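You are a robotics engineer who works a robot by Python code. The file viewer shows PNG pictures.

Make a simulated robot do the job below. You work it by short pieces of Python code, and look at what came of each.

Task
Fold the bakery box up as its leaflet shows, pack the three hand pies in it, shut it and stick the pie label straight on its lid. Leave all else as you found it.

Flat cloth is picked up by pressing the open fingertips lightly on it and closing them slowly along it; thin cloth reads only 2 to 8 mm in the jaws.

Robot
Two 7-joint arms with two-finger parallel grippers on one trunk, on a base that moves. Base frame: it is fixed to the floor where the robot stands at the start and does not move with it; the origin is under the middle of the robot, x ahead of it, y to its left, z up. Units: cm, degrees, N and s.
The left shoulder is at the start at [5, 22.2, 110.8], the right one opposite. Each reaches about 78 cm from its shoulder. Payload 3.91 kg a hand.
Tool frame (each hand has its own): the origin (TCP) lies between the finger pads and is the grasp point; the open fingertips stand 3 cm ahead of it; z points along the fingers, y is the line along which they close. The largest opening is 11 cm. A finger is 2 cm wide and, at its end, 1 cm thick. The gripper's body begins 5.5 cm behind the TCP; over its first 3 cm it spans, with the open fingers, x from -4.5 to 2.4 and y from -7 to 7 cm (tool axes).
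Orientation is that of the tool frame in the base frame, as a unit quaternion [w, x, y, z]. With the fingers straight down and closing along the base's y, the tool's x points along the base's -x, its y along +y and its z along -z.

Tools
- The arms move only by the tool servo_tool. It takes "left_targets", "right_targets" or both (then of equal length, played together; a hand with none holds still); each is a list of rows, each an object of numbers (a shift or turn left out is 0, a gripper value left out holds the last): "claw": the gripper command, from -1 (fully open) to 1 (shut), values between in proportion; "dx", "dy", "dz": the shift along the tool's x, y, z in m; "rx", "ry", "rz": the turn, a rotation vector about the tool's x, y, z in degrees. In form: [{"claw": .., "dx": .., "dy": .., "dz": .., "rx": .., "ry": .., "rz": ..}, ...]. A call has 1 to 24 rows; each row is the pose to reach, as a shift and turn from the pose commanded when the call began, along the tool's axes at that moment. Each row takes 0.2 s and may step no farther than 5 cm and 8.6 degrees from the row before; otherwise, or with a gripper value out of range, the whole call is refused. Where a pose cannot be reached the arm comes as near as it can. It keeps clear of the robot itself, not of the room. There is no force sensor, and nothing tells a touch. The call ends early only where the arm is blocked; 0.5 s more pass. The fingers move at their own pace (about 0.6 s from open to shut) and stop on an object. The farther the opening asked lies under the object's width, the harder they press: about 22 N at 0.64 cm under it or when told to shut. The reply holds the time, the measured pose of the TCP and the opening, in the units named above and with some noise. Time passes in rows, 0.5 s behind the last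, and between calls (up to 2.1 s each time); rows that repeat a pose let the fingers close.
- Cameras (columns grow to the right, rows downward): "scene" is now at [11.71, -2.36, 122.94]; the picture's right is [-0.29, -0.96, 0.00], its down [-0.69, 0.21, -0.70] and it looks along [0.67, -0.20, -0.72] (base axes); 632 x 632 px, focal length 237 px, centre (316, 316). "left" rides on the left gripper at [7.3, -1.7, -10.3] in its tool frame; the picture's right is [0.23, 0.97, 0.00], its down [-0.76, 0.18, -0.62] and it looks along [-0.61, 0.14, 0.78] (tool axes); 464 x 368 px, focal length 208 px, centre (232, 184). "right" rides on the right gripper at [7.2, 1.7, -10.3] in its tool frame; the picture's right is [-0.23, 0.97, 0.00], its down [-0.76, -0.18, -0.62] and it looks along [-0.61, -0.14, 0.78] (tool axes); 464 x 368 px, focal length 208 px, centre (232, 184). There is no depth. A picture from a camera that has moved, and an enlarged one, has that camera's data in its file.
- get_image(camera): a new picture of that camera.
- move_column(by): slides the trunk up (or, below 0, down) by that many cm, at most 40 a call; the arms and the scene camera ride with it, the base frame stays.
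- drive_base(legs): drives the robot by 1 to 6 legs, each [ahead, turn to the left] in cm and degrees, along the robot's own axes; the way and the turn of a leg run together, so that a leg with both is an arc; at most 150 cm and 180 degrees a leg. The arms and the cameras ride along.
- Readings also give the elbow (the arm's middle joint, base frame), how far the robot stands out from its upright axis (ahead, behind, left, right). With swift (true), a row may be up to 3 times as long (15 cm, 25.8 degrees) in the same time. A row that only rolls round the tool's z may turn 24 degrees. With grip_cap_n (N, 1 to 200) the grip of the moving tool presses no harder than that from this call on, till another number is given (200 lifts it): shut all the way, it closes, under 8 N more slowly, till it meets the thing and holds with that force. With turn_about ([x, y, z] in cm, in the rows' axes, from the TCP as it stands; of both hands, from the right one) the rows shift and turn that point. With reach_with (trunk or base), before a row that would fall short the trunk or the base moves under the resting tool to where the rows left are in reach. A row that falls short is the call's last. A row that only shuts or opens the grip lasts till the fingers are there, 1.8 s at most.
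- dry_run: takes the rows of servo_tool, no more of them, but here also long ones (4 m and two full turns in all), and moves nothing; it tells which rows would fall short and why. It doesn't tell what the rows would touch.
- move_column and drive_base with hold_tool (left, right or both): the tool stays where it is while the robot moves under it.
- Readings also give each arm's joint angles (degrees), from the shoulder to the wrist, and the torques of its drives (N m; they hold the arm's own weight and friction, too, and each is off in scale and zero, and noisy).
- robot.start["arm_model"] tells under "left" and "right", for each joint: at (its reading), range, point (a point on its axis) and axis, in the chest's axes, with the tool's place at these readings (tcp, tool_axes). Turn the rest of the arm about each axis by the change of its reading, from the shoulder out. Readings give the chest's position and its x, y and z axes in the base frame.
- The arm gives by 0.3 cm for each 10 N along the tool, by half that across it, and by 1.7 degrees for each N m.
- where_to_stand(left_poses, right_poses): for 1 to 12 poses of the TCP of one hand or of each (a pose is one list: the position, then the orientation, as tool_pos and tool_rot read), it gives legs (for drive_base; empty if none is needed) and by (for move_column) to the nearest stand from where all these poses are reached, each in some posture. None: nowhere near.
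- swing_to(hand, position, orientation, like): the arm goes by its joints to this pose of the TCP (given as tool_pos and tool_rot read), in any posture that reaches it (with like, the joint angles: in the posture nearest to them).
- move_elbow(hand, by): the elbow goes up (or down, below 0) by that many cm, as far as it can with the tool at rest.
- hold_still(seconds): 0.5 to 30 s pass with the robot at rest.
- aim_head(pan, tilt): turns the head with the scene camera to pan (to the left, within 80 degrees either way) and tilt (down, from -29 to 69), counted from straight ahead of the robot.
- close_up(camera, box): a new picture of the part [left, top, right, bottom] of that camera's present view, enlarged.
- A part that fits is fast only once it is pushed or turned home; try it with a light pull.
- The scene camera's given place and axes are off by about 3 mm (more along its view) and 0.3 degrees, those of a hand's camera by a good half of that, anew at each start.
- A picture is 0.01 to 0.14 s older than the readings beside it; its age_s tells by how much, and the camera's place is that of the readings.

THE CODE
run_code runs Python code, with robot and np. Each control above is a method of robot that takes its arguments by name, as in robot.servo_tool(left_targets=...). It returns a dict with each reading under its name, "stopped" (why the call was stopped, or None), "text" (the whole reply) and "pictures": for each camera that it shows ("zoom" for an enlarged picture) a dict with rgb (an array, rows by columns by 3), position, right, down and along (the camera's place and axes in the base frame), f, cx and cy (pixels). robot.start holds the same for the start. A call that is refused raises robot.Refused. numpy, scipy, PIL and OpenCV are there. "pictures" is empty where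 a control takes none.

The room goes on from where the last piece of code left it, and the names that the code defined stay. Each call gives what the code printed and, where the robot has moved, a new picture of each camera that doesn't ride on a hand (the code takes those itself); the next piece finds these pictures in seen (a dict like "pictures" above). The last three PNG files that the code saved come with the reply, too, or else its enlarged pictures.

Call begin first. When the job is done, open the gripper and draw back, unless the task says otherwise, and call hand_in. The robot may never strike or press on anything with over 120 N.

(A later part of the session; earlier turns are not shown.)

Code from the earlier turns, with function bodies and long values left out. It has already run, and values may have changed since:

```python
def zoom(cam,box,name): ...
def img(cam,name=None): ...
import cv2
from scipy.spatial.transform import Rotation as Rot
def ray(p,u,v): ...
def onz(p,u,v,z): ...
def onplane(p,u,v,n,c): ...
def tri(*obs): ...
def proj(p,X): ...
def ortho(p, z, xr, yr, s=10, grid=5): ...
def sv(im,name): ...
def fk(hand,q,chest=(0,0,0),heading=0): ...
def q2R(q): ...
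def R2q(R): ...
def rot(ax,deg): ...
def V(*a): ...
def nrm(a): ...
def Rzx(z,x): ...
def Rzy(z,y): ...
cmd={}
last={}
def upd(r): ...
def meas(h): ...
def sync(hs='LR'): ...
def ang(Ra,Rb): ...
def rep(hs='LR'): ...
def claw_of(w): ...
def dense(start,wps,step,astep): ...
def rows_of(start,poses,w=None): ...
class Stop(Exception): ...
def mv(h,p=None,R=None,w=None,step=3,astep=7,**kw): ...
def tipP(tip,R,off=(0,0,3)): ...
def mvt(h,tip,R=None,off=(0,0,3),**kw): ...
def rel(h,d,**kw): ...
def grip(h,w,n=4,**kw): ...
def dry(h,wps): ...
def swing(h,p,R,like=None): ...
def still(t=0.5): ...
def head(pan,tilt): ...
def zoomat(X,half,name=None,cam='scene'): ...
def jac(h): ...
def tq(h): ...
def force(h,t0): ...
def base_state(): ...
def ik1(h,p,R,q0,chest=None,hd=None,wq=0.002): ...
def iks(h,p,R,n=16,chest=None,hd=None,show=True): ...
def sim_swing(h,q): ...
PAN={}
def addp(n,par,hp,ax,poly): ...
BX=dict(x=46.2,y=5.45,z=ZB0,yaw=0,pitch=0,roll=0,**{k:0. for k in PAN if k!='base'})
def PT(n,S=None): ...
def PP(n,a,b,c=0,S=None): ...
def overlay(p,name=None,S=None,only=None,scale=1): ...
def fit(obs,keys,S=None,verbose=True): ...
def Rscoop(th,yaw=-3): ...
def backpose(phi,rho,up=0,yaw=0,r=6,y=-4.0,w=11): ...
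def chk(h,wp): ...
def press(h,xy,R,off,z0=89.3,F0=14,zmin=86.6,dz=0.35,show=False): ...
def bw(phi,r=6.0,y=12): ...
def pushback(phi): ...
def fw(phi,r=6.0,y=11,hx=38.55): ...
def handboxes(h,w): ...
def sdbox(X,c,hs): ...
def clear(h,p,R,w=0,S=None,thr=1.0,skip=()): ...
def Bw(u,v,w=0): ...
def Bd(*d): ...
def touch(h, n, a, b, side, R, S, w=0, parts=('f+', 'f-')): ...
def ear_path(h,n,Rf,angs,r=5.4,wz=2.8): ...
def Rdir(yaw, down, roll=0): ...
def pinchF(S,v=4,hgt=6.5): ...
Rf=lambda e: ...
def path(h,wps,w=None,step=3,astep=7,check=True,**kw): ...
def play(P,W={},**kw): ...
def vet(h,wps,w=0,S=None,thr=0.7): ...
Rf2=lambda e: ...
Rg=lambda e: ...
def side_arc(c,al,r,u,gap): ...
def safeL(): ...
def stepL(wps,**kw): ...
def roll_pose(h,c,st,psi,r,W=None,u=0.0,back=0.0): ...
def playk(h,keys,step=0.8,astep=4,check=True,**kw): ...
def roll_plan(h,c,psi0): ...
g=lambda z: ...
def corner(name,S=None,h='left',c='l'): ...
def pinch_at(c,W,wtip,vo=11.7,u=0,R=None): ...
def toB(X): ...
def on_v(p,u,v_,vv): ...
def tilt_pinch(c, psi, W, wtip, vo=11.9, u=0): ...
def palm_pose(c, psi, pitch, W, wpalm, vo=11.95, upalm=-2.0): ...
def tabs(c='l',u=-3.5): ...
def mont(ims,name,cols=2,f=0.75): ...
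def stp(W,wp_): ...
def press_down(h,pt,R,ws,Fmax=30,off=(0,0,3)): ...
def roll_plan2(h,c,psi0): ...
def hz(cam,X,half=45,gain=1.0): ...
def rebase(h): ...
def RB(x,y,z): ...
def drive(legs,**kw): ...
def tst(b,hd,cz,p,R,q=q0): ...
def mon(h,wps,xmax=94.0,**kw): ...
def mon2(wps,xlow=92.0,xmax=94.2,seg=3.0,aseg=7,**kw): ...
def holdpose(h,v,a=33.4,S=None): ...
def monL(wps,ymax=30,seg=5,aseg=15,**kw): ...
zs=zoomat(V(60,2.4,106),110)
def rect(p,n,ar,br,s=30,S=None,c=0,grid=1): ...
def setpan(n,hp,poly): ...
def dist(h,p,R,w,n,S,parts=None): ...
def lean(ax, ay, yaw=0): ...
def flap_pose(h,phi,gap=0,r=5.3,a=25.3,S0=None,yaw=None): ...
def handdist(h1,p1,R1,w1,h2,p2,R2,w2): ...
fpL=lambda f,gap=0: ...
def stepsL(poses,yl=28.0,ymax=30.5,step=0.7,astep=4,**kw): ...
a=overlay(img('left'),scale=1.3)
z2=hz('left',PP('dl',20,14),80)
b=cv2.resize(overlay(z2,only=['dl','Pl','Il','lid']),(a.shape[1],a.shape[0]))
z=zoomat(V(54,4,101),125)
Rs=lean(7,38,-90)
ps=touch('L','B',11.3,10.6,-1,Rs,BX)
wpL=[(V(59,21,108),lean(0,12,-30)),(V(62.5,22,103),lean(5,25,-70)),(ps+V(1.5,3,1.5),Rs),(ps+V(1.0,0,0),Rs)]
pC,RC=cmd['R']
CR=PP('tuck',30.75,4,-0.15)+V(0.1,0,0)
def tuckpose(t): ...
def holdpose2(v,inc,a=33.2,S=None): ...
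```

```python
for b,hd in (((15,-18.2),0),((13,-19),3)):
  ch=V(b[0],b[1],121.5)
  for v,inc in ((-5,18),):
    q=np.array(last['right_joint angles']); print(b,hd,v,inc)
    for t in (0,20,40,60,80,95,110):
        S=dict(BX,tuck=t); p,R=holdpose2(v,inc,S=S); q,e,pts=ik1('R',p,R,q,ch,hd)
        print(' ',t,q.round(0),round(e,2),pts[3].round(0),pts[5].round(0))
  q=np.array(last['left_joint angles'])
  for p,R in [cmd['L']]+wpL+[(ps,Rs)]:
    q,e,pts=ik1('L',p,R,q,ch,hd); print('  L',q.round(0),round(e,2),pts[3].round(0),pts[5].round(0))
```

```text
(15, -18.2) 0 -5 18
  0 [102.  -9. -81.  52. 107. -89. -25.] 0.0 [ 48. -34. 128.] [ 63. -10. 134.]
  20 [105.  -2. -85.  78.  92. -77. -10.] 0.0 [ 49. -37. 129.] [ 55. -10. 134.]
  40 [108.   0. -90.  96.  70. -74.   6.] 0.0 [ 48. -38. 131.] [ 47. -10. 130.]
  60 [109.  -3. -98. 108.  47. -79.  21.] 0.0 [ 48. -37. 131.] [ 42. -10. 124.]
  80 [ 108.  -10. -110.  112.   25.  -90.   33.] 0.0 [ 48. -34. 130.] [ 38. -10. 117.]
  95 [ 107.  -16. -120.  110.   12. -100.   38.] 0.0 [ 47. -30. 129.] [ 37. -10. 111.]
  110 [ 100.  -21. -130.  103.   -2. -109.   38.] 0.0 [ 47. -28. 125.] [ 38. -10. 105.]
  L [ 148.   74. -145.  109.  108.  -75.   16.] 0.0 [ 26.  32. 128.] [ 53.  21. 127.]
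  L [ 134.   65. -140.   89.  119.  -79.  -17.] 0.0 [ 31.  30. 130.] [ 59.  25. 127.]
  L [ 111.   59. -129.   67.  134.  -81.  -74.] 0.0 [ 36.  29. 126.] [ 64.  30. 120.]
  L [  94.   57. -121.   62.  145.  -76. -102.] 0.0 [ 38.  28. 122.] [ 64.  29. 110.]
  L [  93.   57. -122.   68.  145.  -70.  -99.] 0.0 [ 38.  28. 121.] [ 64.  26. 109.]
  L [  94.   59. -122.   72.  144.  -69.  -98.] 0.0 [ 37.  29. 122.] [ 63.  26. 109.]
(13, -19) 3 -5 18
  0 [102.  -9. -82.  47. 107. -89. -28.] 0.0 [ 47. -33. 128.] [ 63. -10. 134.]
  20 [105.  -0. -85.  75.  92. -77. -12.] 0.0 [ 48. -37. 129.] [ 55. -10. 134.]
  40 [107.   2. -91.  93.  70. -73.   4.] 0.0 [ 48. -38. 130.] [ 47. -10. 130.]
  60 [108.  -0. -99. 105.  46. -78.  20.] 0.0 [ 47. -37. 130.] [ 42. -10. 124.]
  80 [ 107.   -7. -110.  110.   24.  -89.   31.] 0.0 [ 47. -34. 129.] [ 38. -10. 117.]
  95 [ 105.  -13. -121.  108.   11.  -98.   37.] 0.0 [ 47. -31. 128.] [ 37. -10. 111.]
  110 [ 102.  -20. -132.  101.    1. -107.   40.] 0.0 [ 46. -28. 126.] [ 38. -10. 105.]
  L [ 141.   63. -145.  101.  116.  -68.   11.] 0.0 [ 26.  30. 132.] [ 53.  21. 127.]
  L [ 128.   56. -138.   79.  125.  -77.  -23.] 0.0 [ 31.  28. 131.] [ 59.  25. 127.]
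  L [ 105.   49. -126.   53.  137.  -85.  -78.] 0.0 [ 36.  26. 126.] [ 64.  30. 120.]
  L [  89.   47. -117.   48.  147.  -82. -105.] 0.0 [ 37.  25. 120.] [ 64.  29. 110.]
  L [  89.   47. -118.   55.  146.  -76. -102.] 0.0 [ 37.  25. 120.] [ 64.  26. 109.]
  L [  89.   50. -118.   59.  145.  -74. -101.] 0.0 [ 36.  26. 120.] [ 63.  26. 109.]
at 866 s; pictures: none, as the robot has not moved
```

```python
grip('R',4.0)
pA,RA=holdpose2(-5,18)
print(vet('R',[(pA,RA)],4.0,thr=0.6))
mv('R',pA+V(0.1,0,0),RA,step=1.5,astep=5); rep('R')
stepsL(dense(cmd['L'],wpL[:2],3,12),step=1.5,astep=6)
drive([[-6.2,-20]],hold_tool='both'); rep()
head(20,35)
```

```text
True
R tcp [ 61.61  -3.87 116.49] err [ 0.09 -0.14  0.06] ang 0.2 w 4.03 elb [61.12, -37.7, 127.13] q [101, 32, -81, 97, 106, -85, 2]
[ 57.4  19.3 108.5] err [ 0.13 -0.09 -0.18] [ 29.   27.7 135.2] -> [ 29.   27.7 135.2]
[ 59.  21. 108.] err [ 0.03 -0.15 -0.17] [ 31.   28.4 131.8] -> [ 31.2  26.9 133.8]
[ 59.9  21.2 106.8] err [ 0.12 -0.24 -0.07] [ 31.9  28.2 130.8] -> [ 32.1  26.9 132.8]
[ 60.8  21.5 105.5] err [-0.05 -0.21 -0.04] [ 32.8  27.9 129. ] -> [ 32.8  27.9 129. ]
[ 61.6  21.8 104.2] err [ 0.13 -0.35 -0.19] [ 34.1  27.3 126.7] -> [ 34.1  27.3 126.7]
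[ 62.5  22.  103. ] err [-0.01 -0.27 -0.03] [ 35.5  26.7 124.5] -> [ 35.5  26.7 124.5]
None at [ 12.65 -18.   121.65] hd 3.4 [59.2, 29.3, 50.5, 29.3]
L tcp [ 62.47  21.92 102.88] err [0. 0. 0.] ang 0.0 w 0.0 elb [35.39, 27.09, 124.45] q [100, 49, -115, 54, 131, -86, -75]
R tcp [ 61.54  -3.72 116.45] err [0. 0. 0.] ang 0.0 w 4.03 elb [47.27, -33.08, 127.59] q [101, -6, -80, 50, 106, -89, -27]
at 880 s; pictures: scene
```

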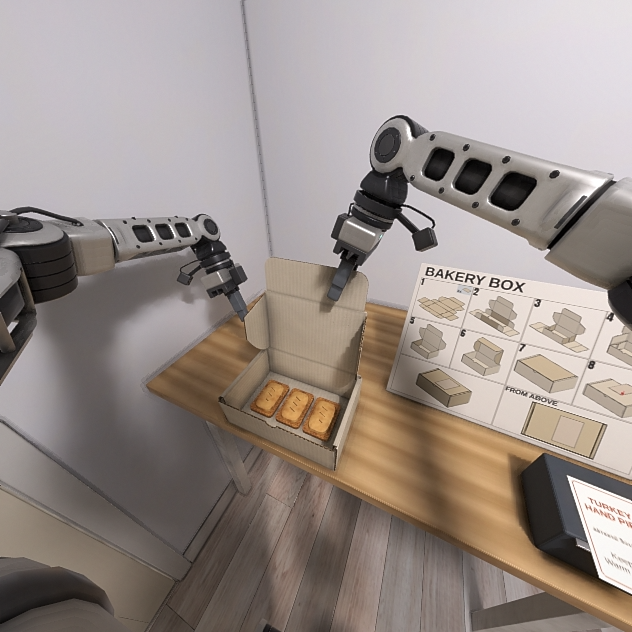

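```python
Rs=lean(10,38,-90); ps=touch('L','B',11.6,11.0,-1,Rs,BX); print(ps,clear('L',ps,Rs,0,thr=0.8))
stepsL(dense(cmd['L'],[(ps+V(1.8,3,1.5),Rs),(ps+V(1.2,0,0),Rs)],3,12),step=1.2,astep=6)
overlay(img('left'),'l.png',scale=1.6); overlay(img('right'),'r.png',scale=1.6)
z=zoomat(V(54,4,101),125); overlay(z,'a.png')
```

```text
[61.1  15.03 94.3 ] [('f-', 'B', 0.0), ('f-up', 'B', -0.1), ('f-', 'eBl', 0.2), ('f-up', 'eBl', -0.1), ('f-', 'Sl', 0.3), ('f-up', 'Sl', 0.3)]
[ 62.6  20.6 100.5] err [-0.12 -0.04  0.05] [ 35.9  26.4 122.7] -> [ 35.9  26.4 122.7]
[62.8 19.3 98.2] err [-0.09 -0.06  0.02] [ 37.1  25.8 120.6] -> [ 37.1  25.8 120.6]
[62.9 18.  95.8] err [-0.15 -0.03  0.13] [ 38.2  24.6 118.4] -> [ 38.2  24.6 118.4]
[62.6 16.5 95.1] err [-0.05  0.08  0.03] [ 37.8  24.9 118.6] -> [ 37.8  24.9 118.6]
[62.3 15.  94.3] err [-0.05  0.    0.04] [ 37.8  25.  118.6] -> [ 37.8  25.  118.6]
at 885 s; pictures: scene, l.png, r.png, a.png
```

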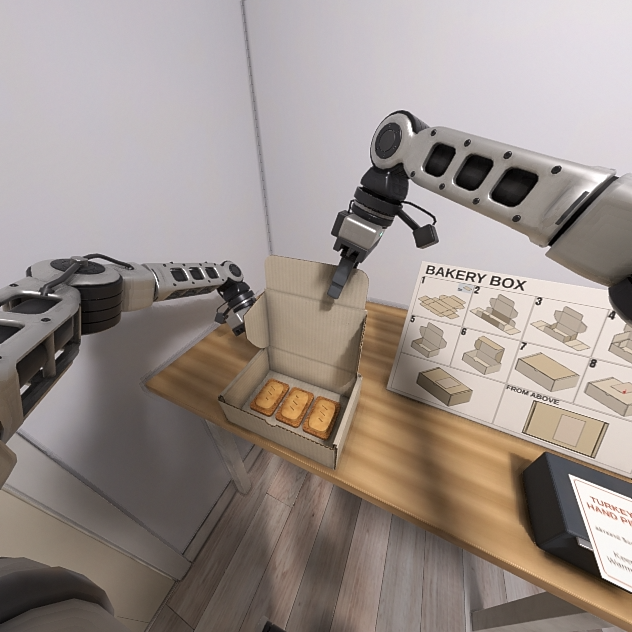

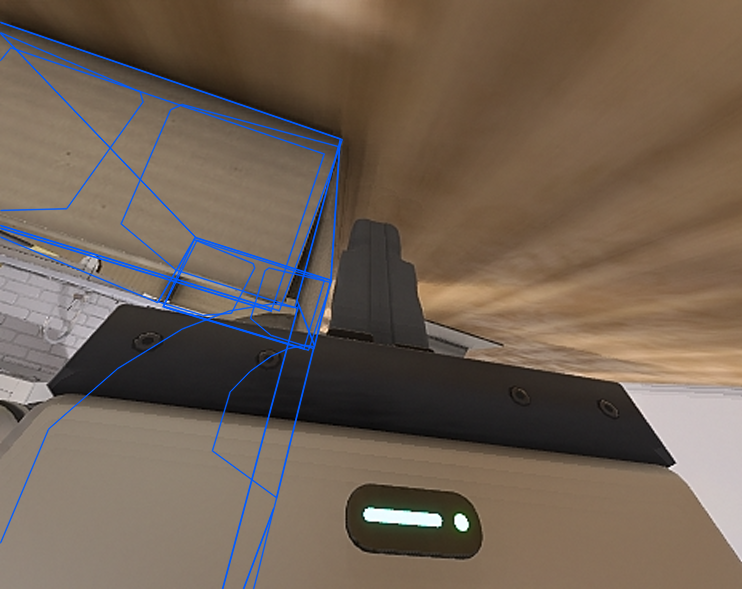

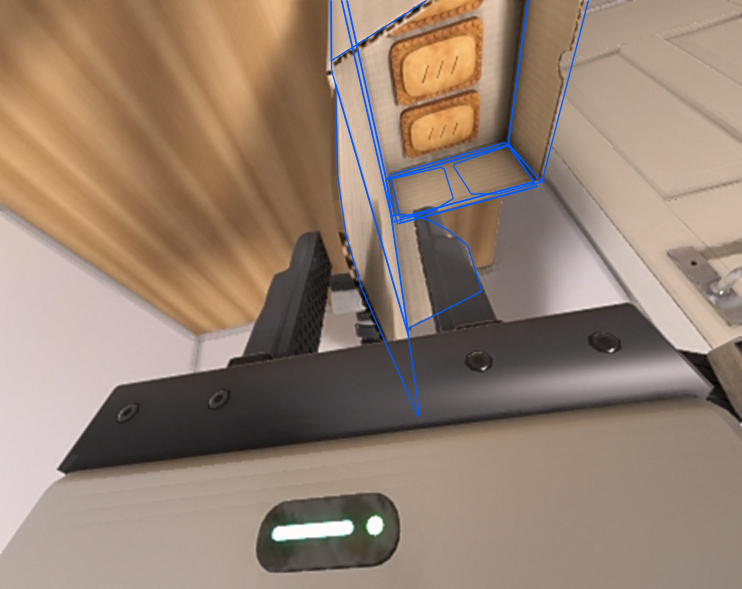

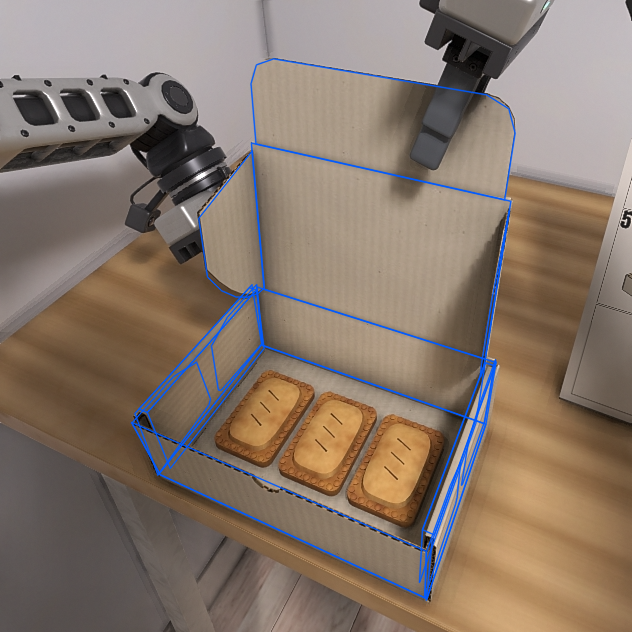

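```python
mv('L',ps+V(0.2,0,0),Rs,step=0.5)
mv('R',pA,RA); grip('R',2.0,n=2); grip('R',0,n=5,grip_cap_n=20); rep()
pC,RC=cmd['R']; CR=PP('tuck',30.75,0,-0.15)
print(CR,pC)
chk('R',[tuckpose(t) for t in (20,40,60,80,97)])
path('R',[tuckpose(t) for t in range(5,51,5)],step=1,astep=3); rep()
BX['tuck']=50
overlay(img('right'),'r.png',scale=1.6)
z=zoomat(V(54,4,103),125); overlay(z,'a.png')
```

```text
L tcp [61.35 15.25 94.47] err [0.05 0.22 0.17] ang 0.3 w 0.0 elb [36.73, 26.13, 118.94] q [86, 46, -110, 54, 140, -80, -98]
R tcp [ 61.2   -3.78 116.4 ] err [-0.22 -0.05 -0.03] ang 0.3 w 0.24 elb [47.31, -33.2, 127.45] q [102, -6, -80, 50, 106, -90, -27]
[ 61.01   2.2  111.14] [ 61.42  -3.73 116.43]
every row is in reach
[104.   2. -84.  76.  91. -79. -13.] 0.0 elb [ 48. -37. 129.] wrist [ 55. -10. 134.] cam [ 56. -14. 123.]
[106.   4. -90.  95.  69. -75.   3.] 0.0 elb [ 48. -38. 129.] wrist [ 47. -10. 130.] cam [ 52. -14. 121.]
[106.   2. -97. 107.  45. -79.  18.] 0.0 elb [ 48. -37. 129.] wrist [ 42. -10. 124.] cam [ 49. -14. 117.]
[ 105.   -4. -109.  111.   22.  -90.   29.] 0.0 elb [ 47. -35. 128.] wrist [ 38. -10. 117.] cam [ 48. -14. 113.]
[ 103.  -10. -121.  109.    6. -100.   35.] 0.0 elb [ 47. -31. 127.] wrist [ 38. -10. 110.] cam [ 48. -14. 109.]
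L tcp [61.37 15.26 94.47] err [0.07 0.23 0.17] ang 0.2 w 0.0 elb [36.8, 26.37, 118.62] q [86, 47, -110, 54, 140, -80, -98]
R tcp [ 56.88  -3.74 114.83] err [-0.34 -0.01 -0.02] ang 0.6 w 0.24 elb [46.89, -38.27, 131.03] q [110, 4, -96, 102, 60, -73, 13]
at 893 s; pictures: scene, r.png, a.png
```

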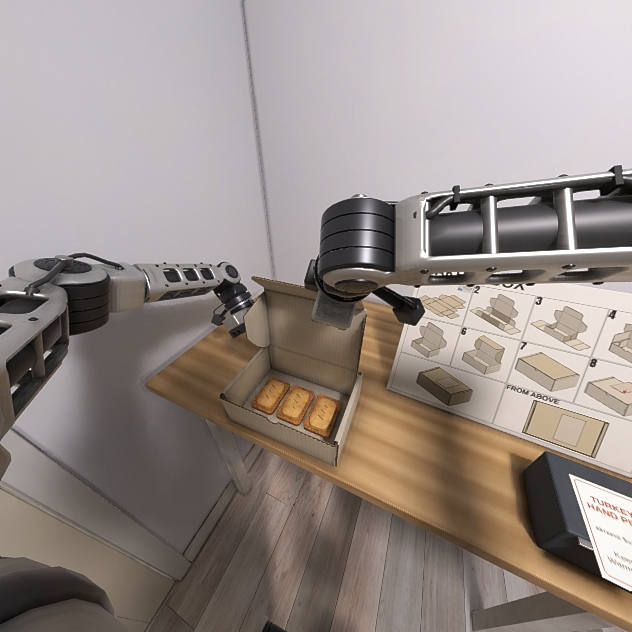

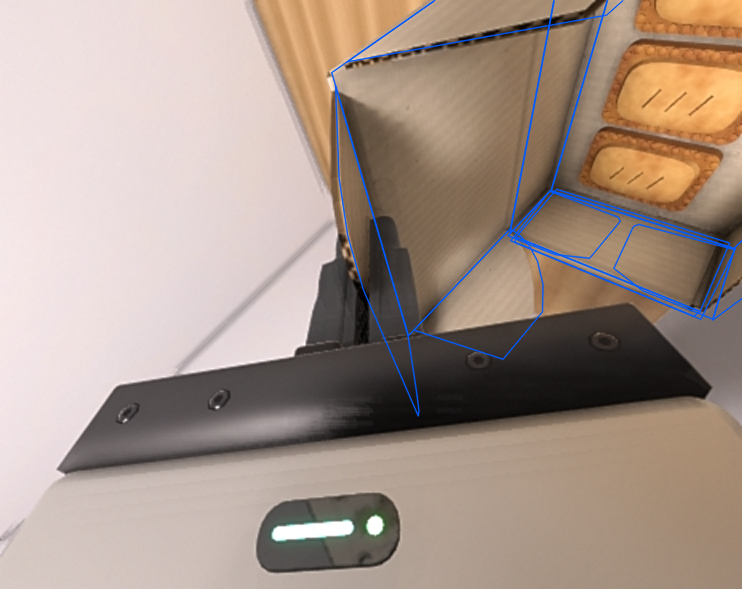

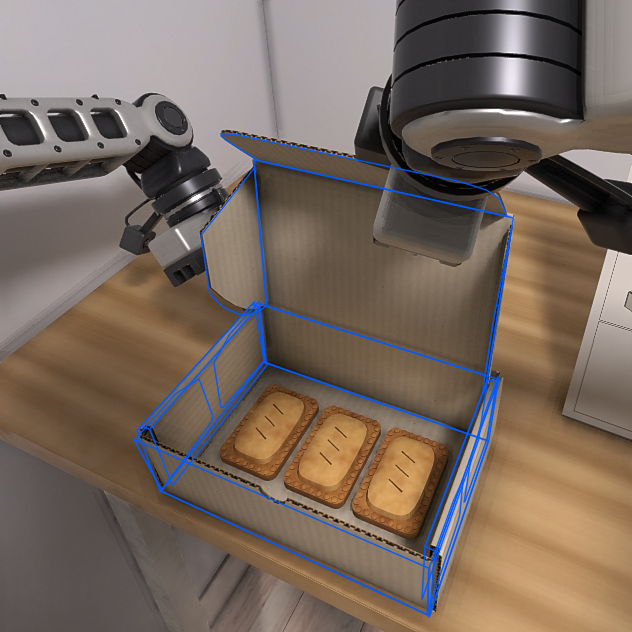

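```python
path('R',[tuckpose(t) for t in list(range(55,96,5))+[98]],step=1,astep=3); rep()
BX['tuck']=96
a=overlay(img('right'),scale=1.3); 
path('R',[tuckpose(t) for t in (90,80,70,62,57)],step=1,astep=4); rep('R')
grip('R',3.0)
BX['tuck']=55
b=overlay(img('right'),scale=1.3); mont([a,b],'r.png',2,1)
z=zoomat(V(54,4,103),125); overlay(z,'a.png')
```

```text
L tcp [61.38 15.27 94.46] err [0.08 0.24 0.16] ang 0.2 w 0.0 elb [36.8, 26.37, 118.62] q [86, 47, -110, 54, 140, -80, -98]
R tcp [ 55.63  -3.66 110.66] err [-0.09  0.07 -0.15] ang 0.6 w 0.24 elb [46.56, -30.36, 128.17] q [106, -12, -123, 109, 9, -99, 38]
R tcp [ 56.7   -3.74 114.3 ] err [-0.1  -0.01 -0.06] ang 0.3 w 0.24 elb [47.32, -37.58, 130.28] q [108, 2, -98, 106, 50, -77, 18]
at 901 s; pictures: scene, r.png, a.png
```

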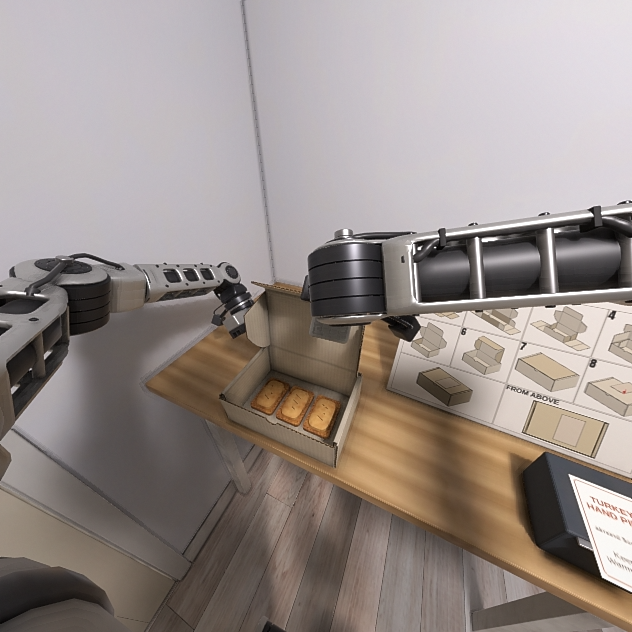

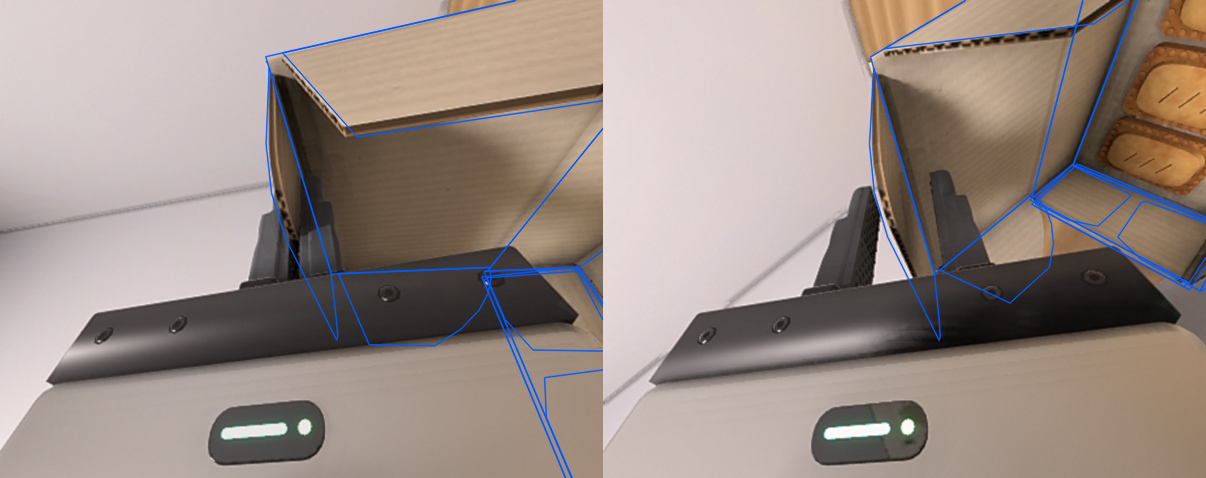

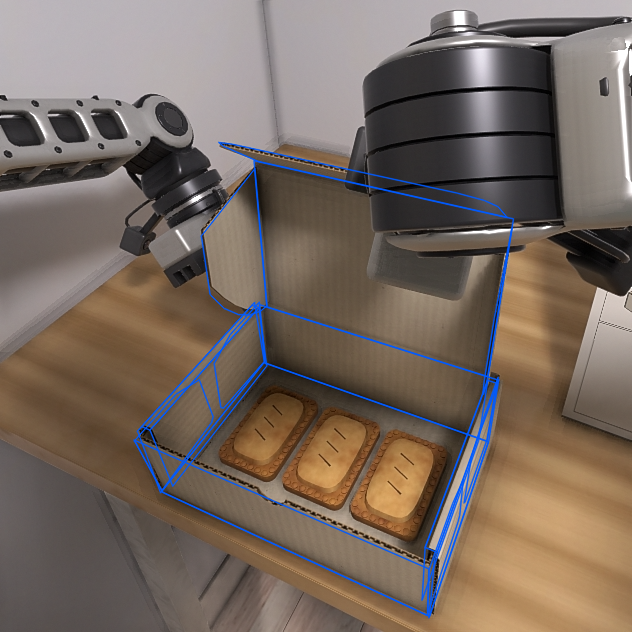

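```python
grip('R',4.0)
p,R=cmd['R']; wp=[(p-R[:,2]*6.8,R)]
chk('R',wp); path('R',wp,step=1.2); rep('R')
for n,hp in (('lid',(15.4,0,-0.25)),('tuck',(30.75,0,-0.25)),('dl',(0,10.9,-0.25)),('dr',(0,-10.9,-0.25))):
    PAN[n]=(PAN[n][0],np.array(hp,float),PAN[n][2],PAN[n][3])
BX['tuck']=56
overlay(img('right'),'r.png',scale=1.6); overlay(img('left'),'l.png',scale=1.6)
z=zoomat(V(54,4,103),125); overlay(z,'a.png')
```

```text
every row is in reach
[114.   5. -91. 115.  57. -84.  21.] 0.0 elb [ 46. -39. 133.] wrist [ 37. -12. 129.] cam [ 45. -16. 122.]
R tcp [ 51.76  -5.78 118.29] err [0.1  0.05 0.  ] ang 0.3 w 4.03 elb [46.06, -38.76, 133.42] q [114, 5, -92, 116, 57, -84, 21]
at 904 s; pictures: scene, r.png, l.png, a.png
```

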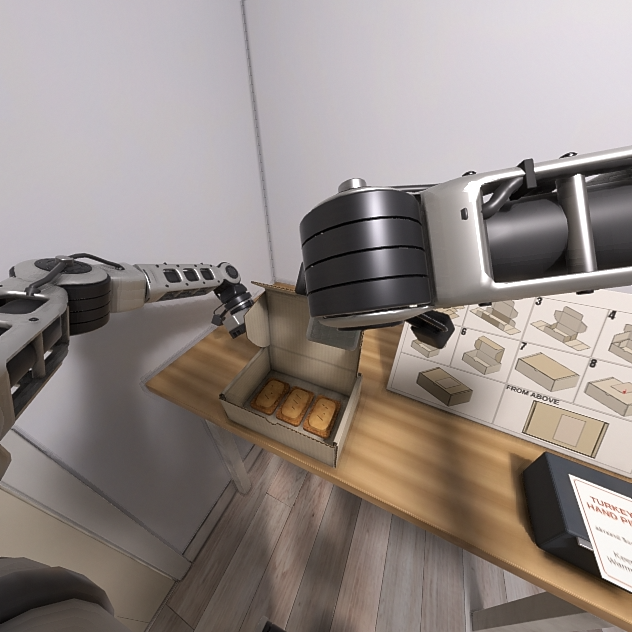

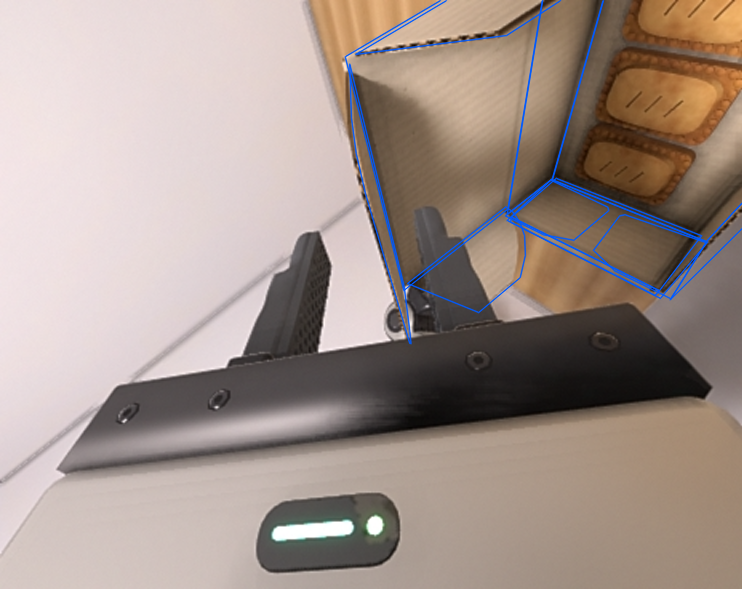

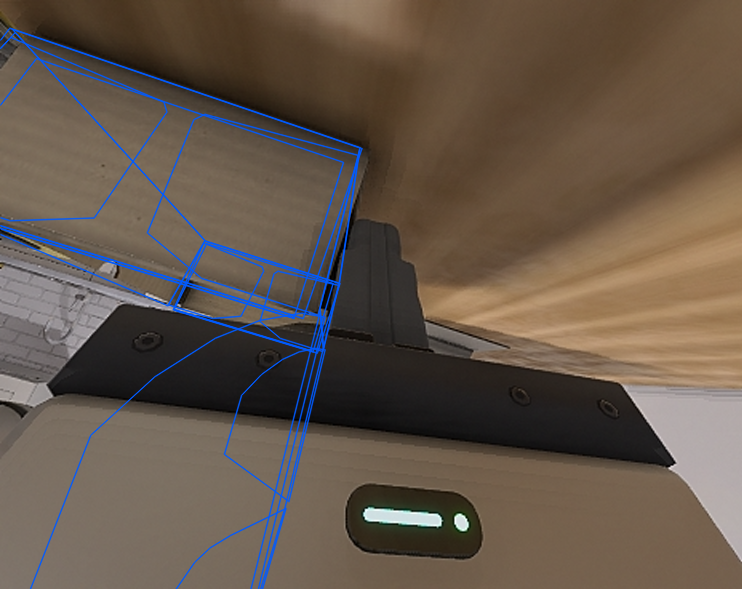

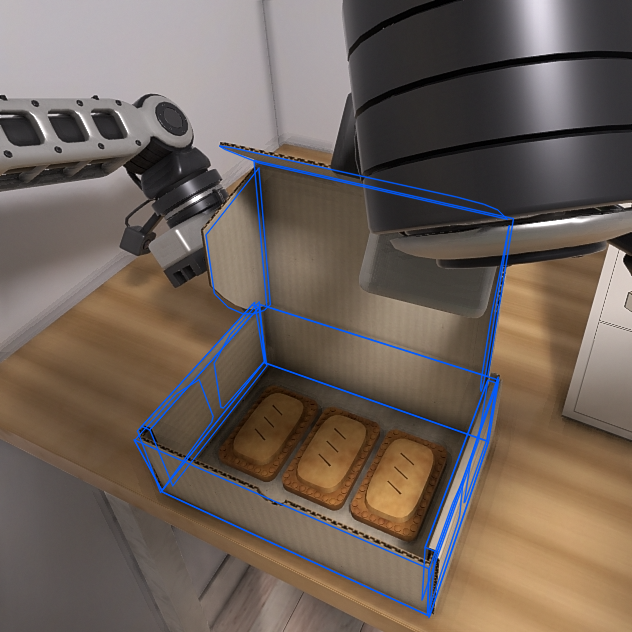

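```python
BX.update(x=51.5,lid=1)
def SS(lam,tau,S0=None):
    S=dict(BX if S0 is None else S0); S['lid']=180-S['B']-lam; S['tuck']=tau; return S
def closepose(lam,tau,v=4.5,r=4.7,gap=0,ay=-14,ax=None):
    S=SS(lam,tau); ax=np.interp(lam,[21,40,70,94],[-18,-12,-4,0]) if ax is None else ax
    R=lean(ax,ay,90); Rn,t=PT('tuck',S); n=-Rn[:,2]; ea=Rn[:,0]
    C=np.array([(x,y,3) for x in(-1,1) for y in(-1,1)],float)@R.T
    i=np.argmin(C@n); rear=C[np.argsort(C@ea)[:2]]; ra=(rear@ea).mean()
    # the rear edge of the tip keeps its place r along the tuck; the lowest corner touches
    P=PP('tuck',30.75+r,v,-0.3,S); ev=Rn[:,1]
    p=P-n*(C[i]@n)-ea*ra-ev*(C.mean(0)@ev)+n*gap
    return p,R,S
KEY=[(93.4,56),(85,60),(75,66),(62,76),(50,86),(40,93),(33,97),(27,98),(21,97)]
def tipinfo(S):
    T=PP('tuck',38.2,0,-0.3,S); Wt=PP('F',-15.4,0,0,S); return (T-Wt)[[0,2]].round(2)
for b,hd in (((12.65,-18),3.4),((12.65,-18),13)):
  q=np.array(last['right_joint angles']); print(b,hd)
  for lam,tau in KEY:
    p,R,S=closepose(lam,tau); q,e,pts=ik1('R',p,R,q,V(b[0],b[1],121.6),hd)
    print(lam,tau,p,'tip-wall',tipinfo(S),q.round(0),round(e,2),pts[3].round(0),pts[5].round(0),clear('R',p,R,0,S,thr=0.9,skip=[(c,'tuck') for c in('f+','f-','f+up','f-up')]))
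print(ik1('L',*cmd['L'],np.array(last['left_joint angles']),V(12.65,-18,121.6),13)[:2])
```

```text
(12.65, -18) 3.4
93.4 56 [ 57.19   5.97 118.07] tip-wall [12.12 19.87] [110. -21. -90.  42. 113. -83. -22.] 1.4 [ 44. -26. 131.] [ 56.  -0. 136.] []
85 60 [ 53.95   5.97 117.04] tip-wall [ 9.03 18.47] [111. -21. -90.  48. 112. -83. -16.] 0.32 [ 44. -26. 131.] [ 53.   1. 135.] []
75 66 [ 50.47   5.98 114.94] tip-wall [ 5.77 16.03] [111. -19. -92.  60. 110. -78.  -7.] 0.0 [ 44. -27. 131.] [ 49.   1. 133.] []
62 76 [ 46.99   5.98 111.31] tip-wall [ 2.65 11.79] [111. -18. -95.  73. 105. -72.   4.] 0.0 [ 44. -27. 131.] [ 45.   1. 130.] []
50 86 [ 44.85   5.98 107.75] tip-wall [1.17 7.41] [110. -19. -99.  80. 100. -67.  12.] 0.0 [ 44. -27. 131.] [ 42.   1. 126.] []
40 93 [ 43.79   5.99 104.72] tip-wall [0.81 3.93] [ 110.  -21. -103.   83.   95.  -63.   18.] 0.0 [ 44. -26. 130.] [ 40.   1. 123.] []
33 97 [ 43.35   6.   102.63] tip-wall [0.91 1.67] [ 104.  -21. -102.   85.   86.  -66.   22.] 0.0 [ 45. -26. 128.] [ 39.   2. 121.] []
27 98 [ 43.01   6.   100.94] tip-wall [ 0.95 -0.07] [  96.  -21. -100.   86.   77.  -71.   24.] 0.0 [ 45. -26. 124.] [ 38.   2. 119.] []
21 97 [42.67  6.01 99.28] tip-wall [ 0.91 -1.73] [ 88. -21. -98.  86.  67. -77.  25.] 0.0 [ 45. -26. 121.] [ 37.   2. 117.] [('f+', 'F', -0.3), ('f-', 'F', 0.6)]
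(12.65, -18) 13
93.4 56 [ 57.19   5.97 118.07] tip-wall [12.12 19.87] [100. -12. -71.  49.  90. -96. -14.] 0.0 [ 48. -24. 127.] [ 57.   1. 137.] []
85 60 [ 53.95   5.97 117.04] tip-wall [ 9.03 18.47] [ 98.  -9. -72.  62.  89. -95.  -5.] 0.0 [ 49. -26. 126.] [ 53.   1. 135.] []
75 66 [ 50.47   5.98 114.94] tip-wall [ 5.77 16.03] [ 96.  -8. -74.  73.  87. -93.   4.] 0.0 [ 49. -26. 125.] [ 49.   1. 133.] []
62 76 [ 46.99   5.98 111.31] tip-wall [ 2.65 11.79] [ 93.  -7. -78.  83.  82. -90.  13.] 0.0 [ 50. -26. 123.] [ 45.   1. 130.] []
50 86 [ 44.85   5.98 107.75] tip-wall [1.17 7.41] [ 90.  -8. -82.  89.  77. -88.  19.] 0.0 [ 50. -26. 122.] [ 42.   1. 126.] []
40 93 [ 43.79   5.99 104.72] tip-wall [0.81 3.93] [ 88.  -9. -86.  92.  72. -86.  23.] 0.0 [ 49. -26. 121.] [ 40.   1. 123.] []
33 97 [ 43.35   6.   102.63] tip-wall [0.91 1.67] [ 87.  -9. -89.  93.  68. -85.  26.] 0.0 [ 49. -25. 120.] [ 39.   2. 121.] []
27 98 [ 43.01   6.   100.94] tip-wall [ 0.95 -0.07] [ 86. -10. -92.  94.  65. -84.  28.] 0.0 [ 49. -25. 119.] [ 38.   2. 119.] []
21 97 [42.67  6.01 99.28] tip-wall [ 0.91 -1.73] [ 85. -11. -95.  94.  62. -83.  30.] 0.0 [ 49. -25. 119.] [ 37.   2. 117.] [('f+', 'F', -0.3), ('f-', 'F', 0.6)]
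(array([  82.55,   25.5 , -108.74,   33.6 ,  141.2 ,  -87.46, -102.75]), np.float64(0.0018854273069057437))
at 904 s; pictures: none, as the robot has not moved
```

```python
setpan('F',None,[(-7.8,-11.75),(-15.5,-11.75),(-15.5,11.75),(-7.8,11.75)])
RCL=lean(-14,-10,90)
def closepose(lam,tau,w=7.6,v=4.5,r=4.6,gap=0,R=None,S0=None):
    S=SS(lam,tau,S0); R=RCL if R is None else R; Rn,t=PT('tuck',S); n=-Rn[:,2]; ea=Rn[:,0]; ev=Rn[:,1]
    C=np.array([(x,y,3) for x in(-1,1) for y in(w/2,w/2+1)],float)@R.T
    inner=np.array([(x,w/2,3) for x in(-1,1)],float)@R.T
    P=PP('tuck',30.75+r,v,-0.3,S)
    return P-n*(C@n).min()-ea*(inner@ea).mean()-ev*(C.mean(0)@ev)+n*gap,R,S
KEY=[(93.4,56),(85,60),(75,66),(62,76),(50,86),(40,93),(33,96.5),(27,97.5),(23,97)]
q=np.array(last['right_joint angles'])
for lam,tau in KEY:
    p,R,S=closepose(lam,tau); q,e,pts=ik1('R',p,R,q,V(12.65,-18,121.6),11.5)
    print(lam,tau,p,'tip',tipinfo(S),q.round(0),round(e,2),pts[3].round(0),pts[5].round(0),clear('R',p,R,7.6,S,thr=0.9))
```

```text
93.4 56 [ 60.94   6.11 118.48] tip [12.12 19.87] [104. -17. -76.  42.  82. -92. -19.] 0.0 [ 46. -23. 129.] [ 56.   3. 137.] [('f+', 'tuck', 0.1)]
85 60 [ 57.95   6.11 117.58] tip [ 9.03 18.47] [102. -14. -77.  54.  82. -93. -11.] 0.0 [ 47. -24. 128.] [ 53.   3. 136.] [('f+', 'tuck', 0.2)]
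75 66 [ 54.68   6.11 115.74] tip [ 5.77 16.03] [100. -12. -78.  64.  81. -93.  -3.] 0.0 [ 48. -25. 127.] [ 50.   3. 134.] [('f+', 'tuck', 0.0)]
62 76 [ 51.38   6.11 112.26] tip [ 2.65 11.79] [ 97. -11. -80.  73.  79. -92.   6.] 0.0 [ 48. -25. 125.] [ 47.   3. 130.] [('f+', 'tuck', 0.0)]
50 86 [ 49.4    6.11 108.82] tip [1.17 7.41] [ 93. -11. -83.  79.  76. -90.  11.] 0.0 [ 49. -26. 124.] [ 45.   3. 127.] [('f+', 'tuck', 0.1)]
40 93 [ 48.45   6.11 105.9 ] tip [0.81 3.93] [ 91. -11. -86.  81.  74. -88.  13.] 0.0 [ 49. -25. 122.] [ 44.   3. 124.] [('f+', 'tuck', 0.1)]
33 96.5 [ 48.05   6.11 103.91] tip [0.85 1.7 ] [ 89. -11. -88.  82.  72. -86.  14.] 0.0 [ 49. -25. 121.] [ 44.   3. 122.] [('f-', 'lid', 0.8), ('f+', 'tuck', 0.1)]
27 97.5 [ 47.78   6.11 102.28] tip [ 0.88 -0.05] [ 87. -11. -89.  82.  71. -85.  15.] 0.0 [ 49. -25. 120.] [ 43.   3. 120.] [('f-', 'lid', 0.3), ('f+', 'tuck', 0.1)]
23 97 [ 47.6    6.11 101.21] tip [ 0.86 -1.16] [ 86. -11. -90.  82.  70. -84.  16.] 0.0 [ 49. -25. 120.] [ 43.   3. 119.] [('f-', 'lid', 0.1), ('f+', 'tuck', 0.1)]
at 904 s; pictures: none, as the robot has not moved
```

```python
p,R=cmd['R']; mv('R',p+V(-1.2,0,2.2),R,step=1.2)
drive([[0,8]],hold_tool='both'); rep()
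mv('L',ps+V(0.25,0,0),Rs,step=0.5)
p1,R1,S=closepose(93.4,56,gap=1.0)
wp=[(V(53,-4,123),lean(-30,-14,90)),(V(59.5,3,122.5),RCL),(p1,R1)]
print(vet('R',wp[:1],4,thr=0.8)); chk('R',wp)
path('R',wp[:1],step=1.5); grip('R',7.6); print(vet('R',wp[1:],7.6,thr=0.8)); path('R',wp[1:],step=1.5); rep()
head(12,35)
overlay(img('right'),'r.png',scale=1.6)
z=zoomat(V(54,4,103),125); overlay(z,'a.png')
```

```text
None at [ 12.54 -18.1  121.15] hd 11.5 [63.5, 29.3, 41.8, 31.9]
L tcp [61.33 15.18 94.45] err [0. 0. 0.] ang 0.0 w 0.0 elb [36.37, 23.09, 117.21] q [83, 30, -106, 38, 139, -86, -101]
R tcp [ 50.35  -5.67 120.57] err [0. 0. 0.] ang 0.0 w 4.03 elb [48.6, -37.37, 134.47] q [116, 11, -89, 121, 62, -91, 24]
True
every row is in reach
[113.   8. -79.  97.  83. -94.  10.] 0.0 elb [ 49. -36. 133.] wrist [ 44.  -8. 139.] cam [ 47. -13. 129.]
[109. -11. -77.  51.  89. -96. -15.] 0.0 elb [ 47. -26. 131.] wrist [ 55.  -0. 141.] cam [ 56.  -6. 131.]
[107. -19. -80.  36.  87. -91. -23.] 0.0 elb [ 45. -22. 130.] wrist [ 57.   3. 137.] cam [ 58.  -3. 128.]
True
L tcp [61.23 14.99 94.19] err [-0.12 -0.04 -0.11] ang 0.3 w 0.0 elb [36.29, 22.93, 117.32] q [83, 30, -106, 39, 139, -86, -101]
R tcp [ 61.51   6.05 119.06] err [-0.04 -0.06 -0.21] ang 0.2 w 7.62 elb [45.3, -22.67, 129.7] q [107, -19, -81, 38, 88, -91, -22]
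at 913 s; pictures: scene, r.png, a.png
```

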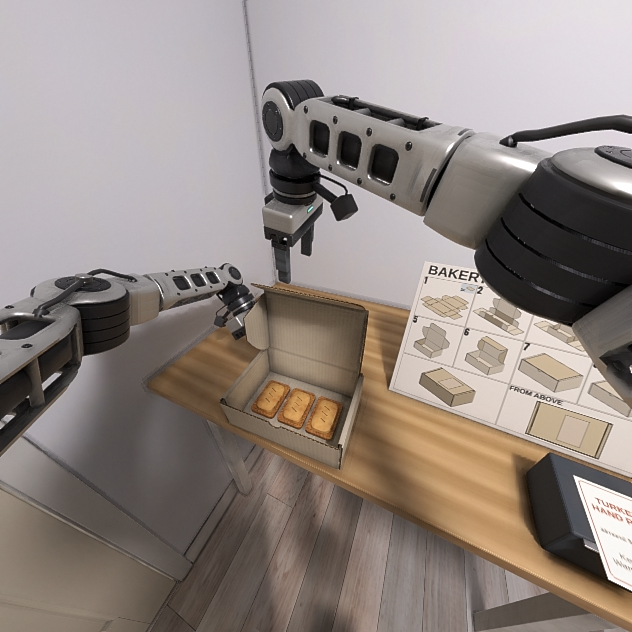

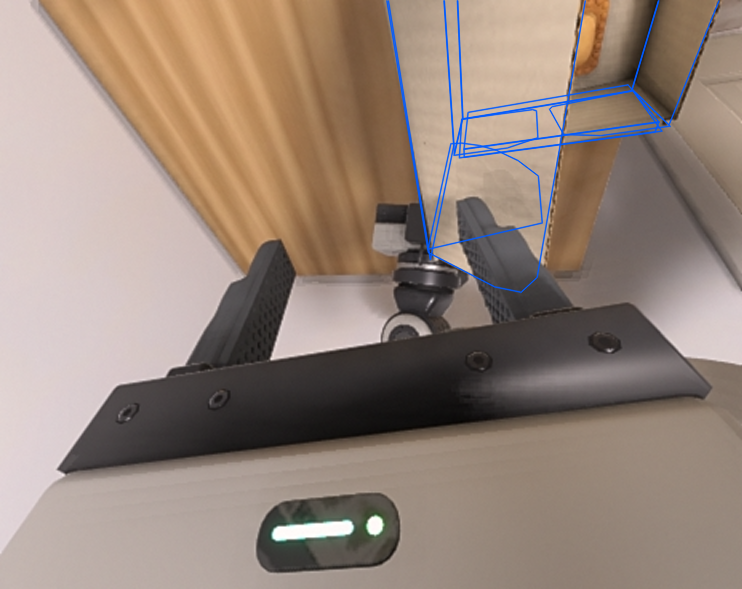

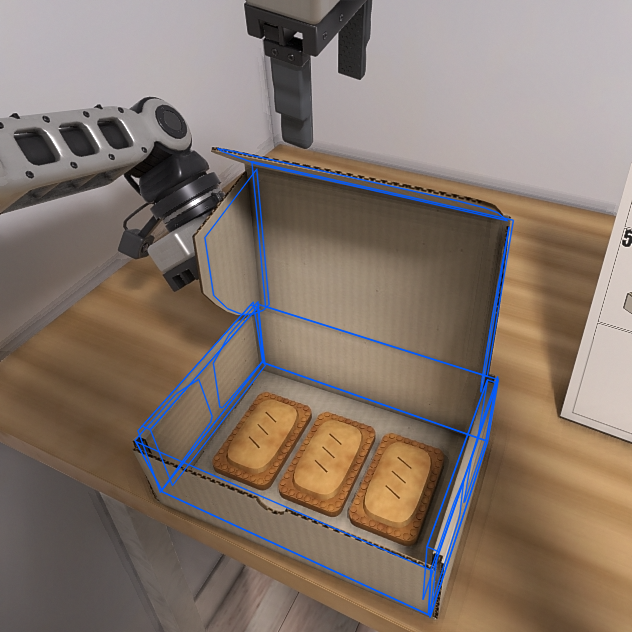

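```python
z=zoomat(V(52,2.4,91),70); zcur=z
a=ortho(z,89.4,(44,60),(-9,14),28,2); b=ortho(zs,89.4,(44,60),(-9,14),28,2)
mont([a,b],'a.png',2,1)
overlay(img('left'),'l.png',scale=1.6)
```

```text
at 913 s; pictures: a.png, l.png
```

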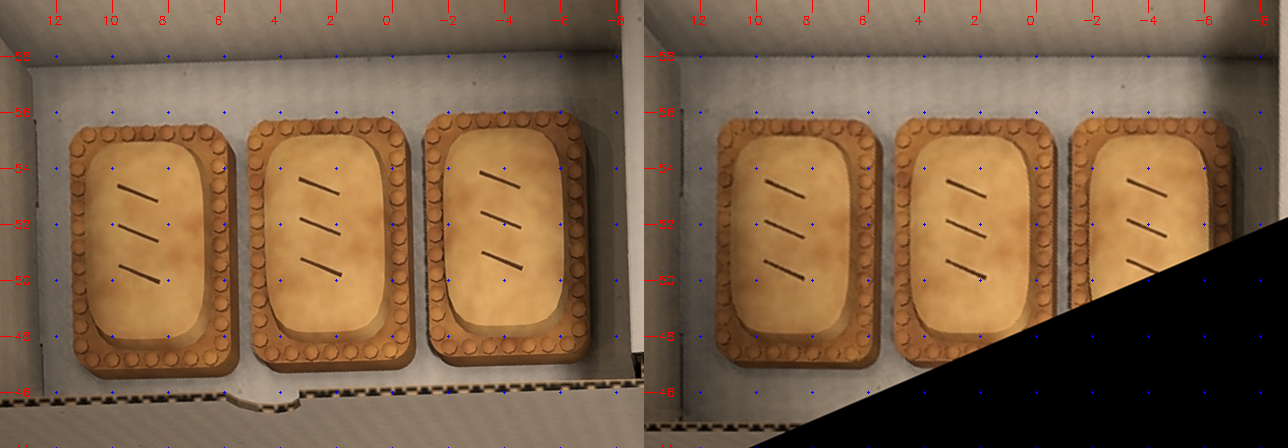

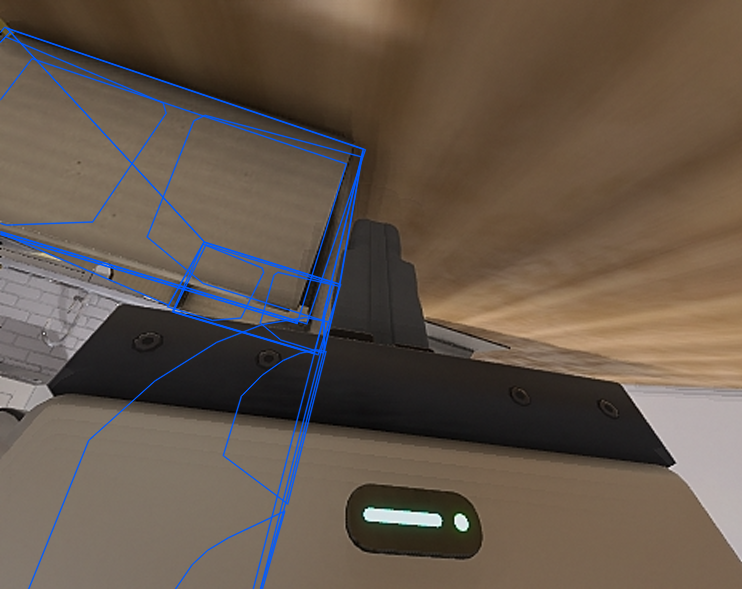

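```python
BX.update(x=51.35,y=2.4,yaw=2.0)
ps=touch('L','B',11.6,11.0,-1,Rs,BX); mv('L',ps+V(0.25,0,0),Rs,step=0.3); rep('L')
RCL=rot('z',2)@lean(-14,-10,90)
def cp(lam,tau,**k): return closepose(lam,tau,**k)[:2]
path('R',[cp(93.4,56,gap=0.8),cp(93.4,56),cp(85,60),cp(75,66),cp(62,76)],step=0.6); rep()
S=SS(62,76)
overlay(img('right'),'r.png',S=S,scale=1.6); overlay(img('left'),'l.png',S=S,scale=1.6)
z=zoomat(V(52,3,100),110); overlay(z,'a.png',S=S,only=['lid','tuck','dl','dr','F'])
```

```text
L tcp [61.02 15.61 94.19] err [-0.01  0.06 -0.11] ang 0.3 w 0.0 elb [36.02, 23.09, 117.38] q [82, 31, -106, 39, 139, -86, -101]
L tcp [61.03 15.58 94.21] err [-0.    0.03 -0.09] ang 0.3 w 0.0 elb [36.02, 23.09, 117.38] q [82, 31, -106, 39, 139, -86, -101]
R tcp [ 51.3    6.27 112.31] err [ 0.2  -0.03  0.05] ang 0.2 w 7.63 elb [47.97, -25.64, 127.41] q [102, -11, -86, 73, 86, -86, 4]
at 920 s; pictures: scene, r.png, l.png, a.png
```

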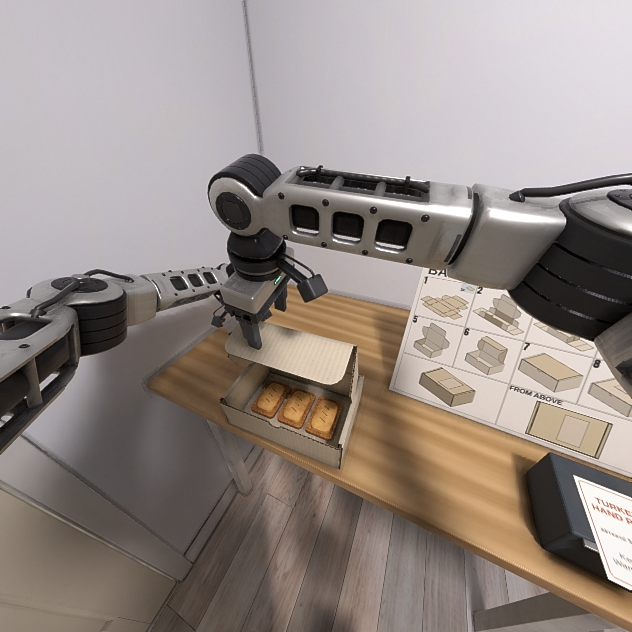

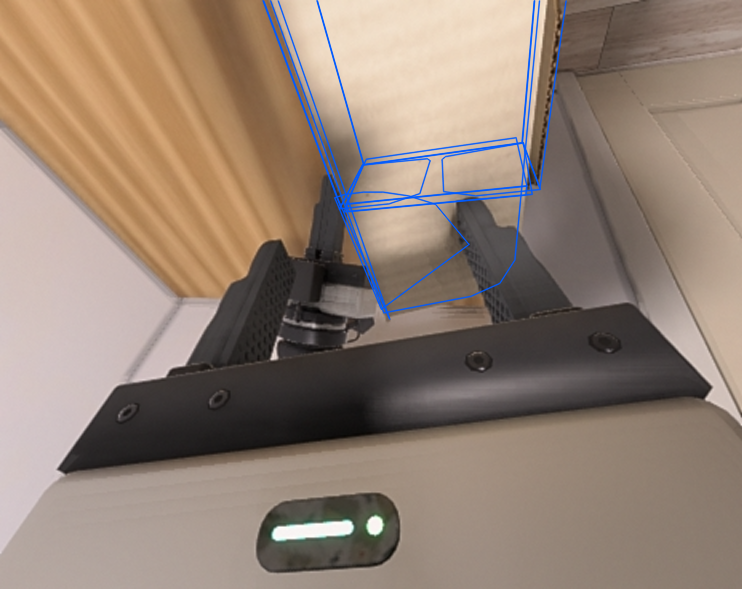

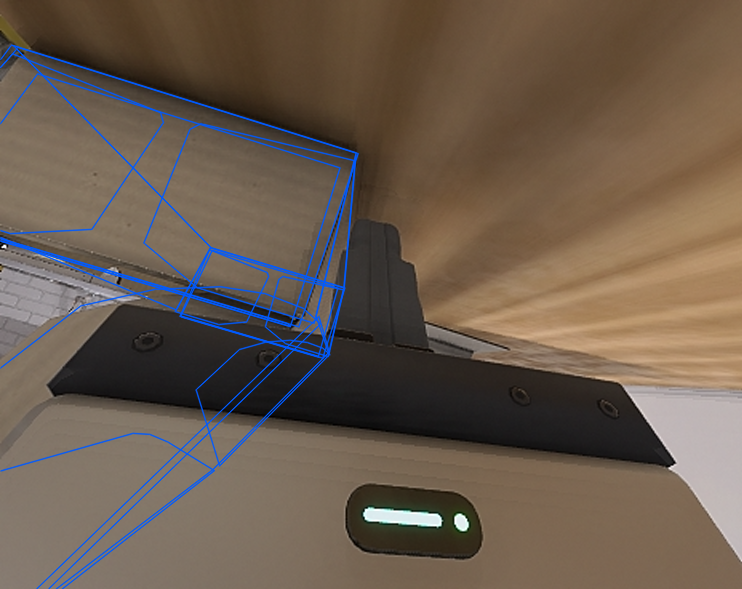

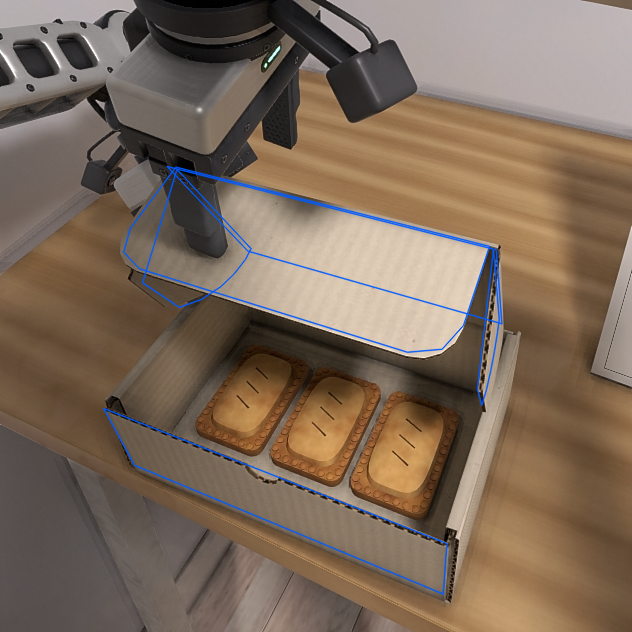

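```python
a=zoomat(Bw(3,11,8),35)['rgb']; b=zoomat(Bw(3,-11,8),45)['rgb']
path('R',[cp(55,82),cp(48,87)],step=0.5); rep()
S=SS(48,87)
c=zoomat(Bw(1,11,8),35)['rgb']; d=zoomat(Bw(1,-11,8),45)['rgb']
mont([a,b,c,d],'b.png',2,0.8)
overlay(img('right'),'r.png',S=S,scale=1.6)
z=zoomat(V(52,3,100),110); overlay(z,'a.png',S=S,only=['lid','tuck','dl','dr','F'])
```

```text
L tcp [60.99 15.58 94.22] err [-0.04  0.03 -0.08] ang 0.3 w 0.0 elb [36.02, 23.09, 117.38] q [82, 31, -106, 39, 139, -86, -101]
R tcp [ 48.96   6.15 108.51] err [ 0.11 -0.07  0.24] ang 1.0 w 7.76 elb [48.41, -25.96, 125.77] q [99, -11, -89, 80, 82, -84, 11]
at 923 s; pictures: scene, b.png, r.png, a.png
```

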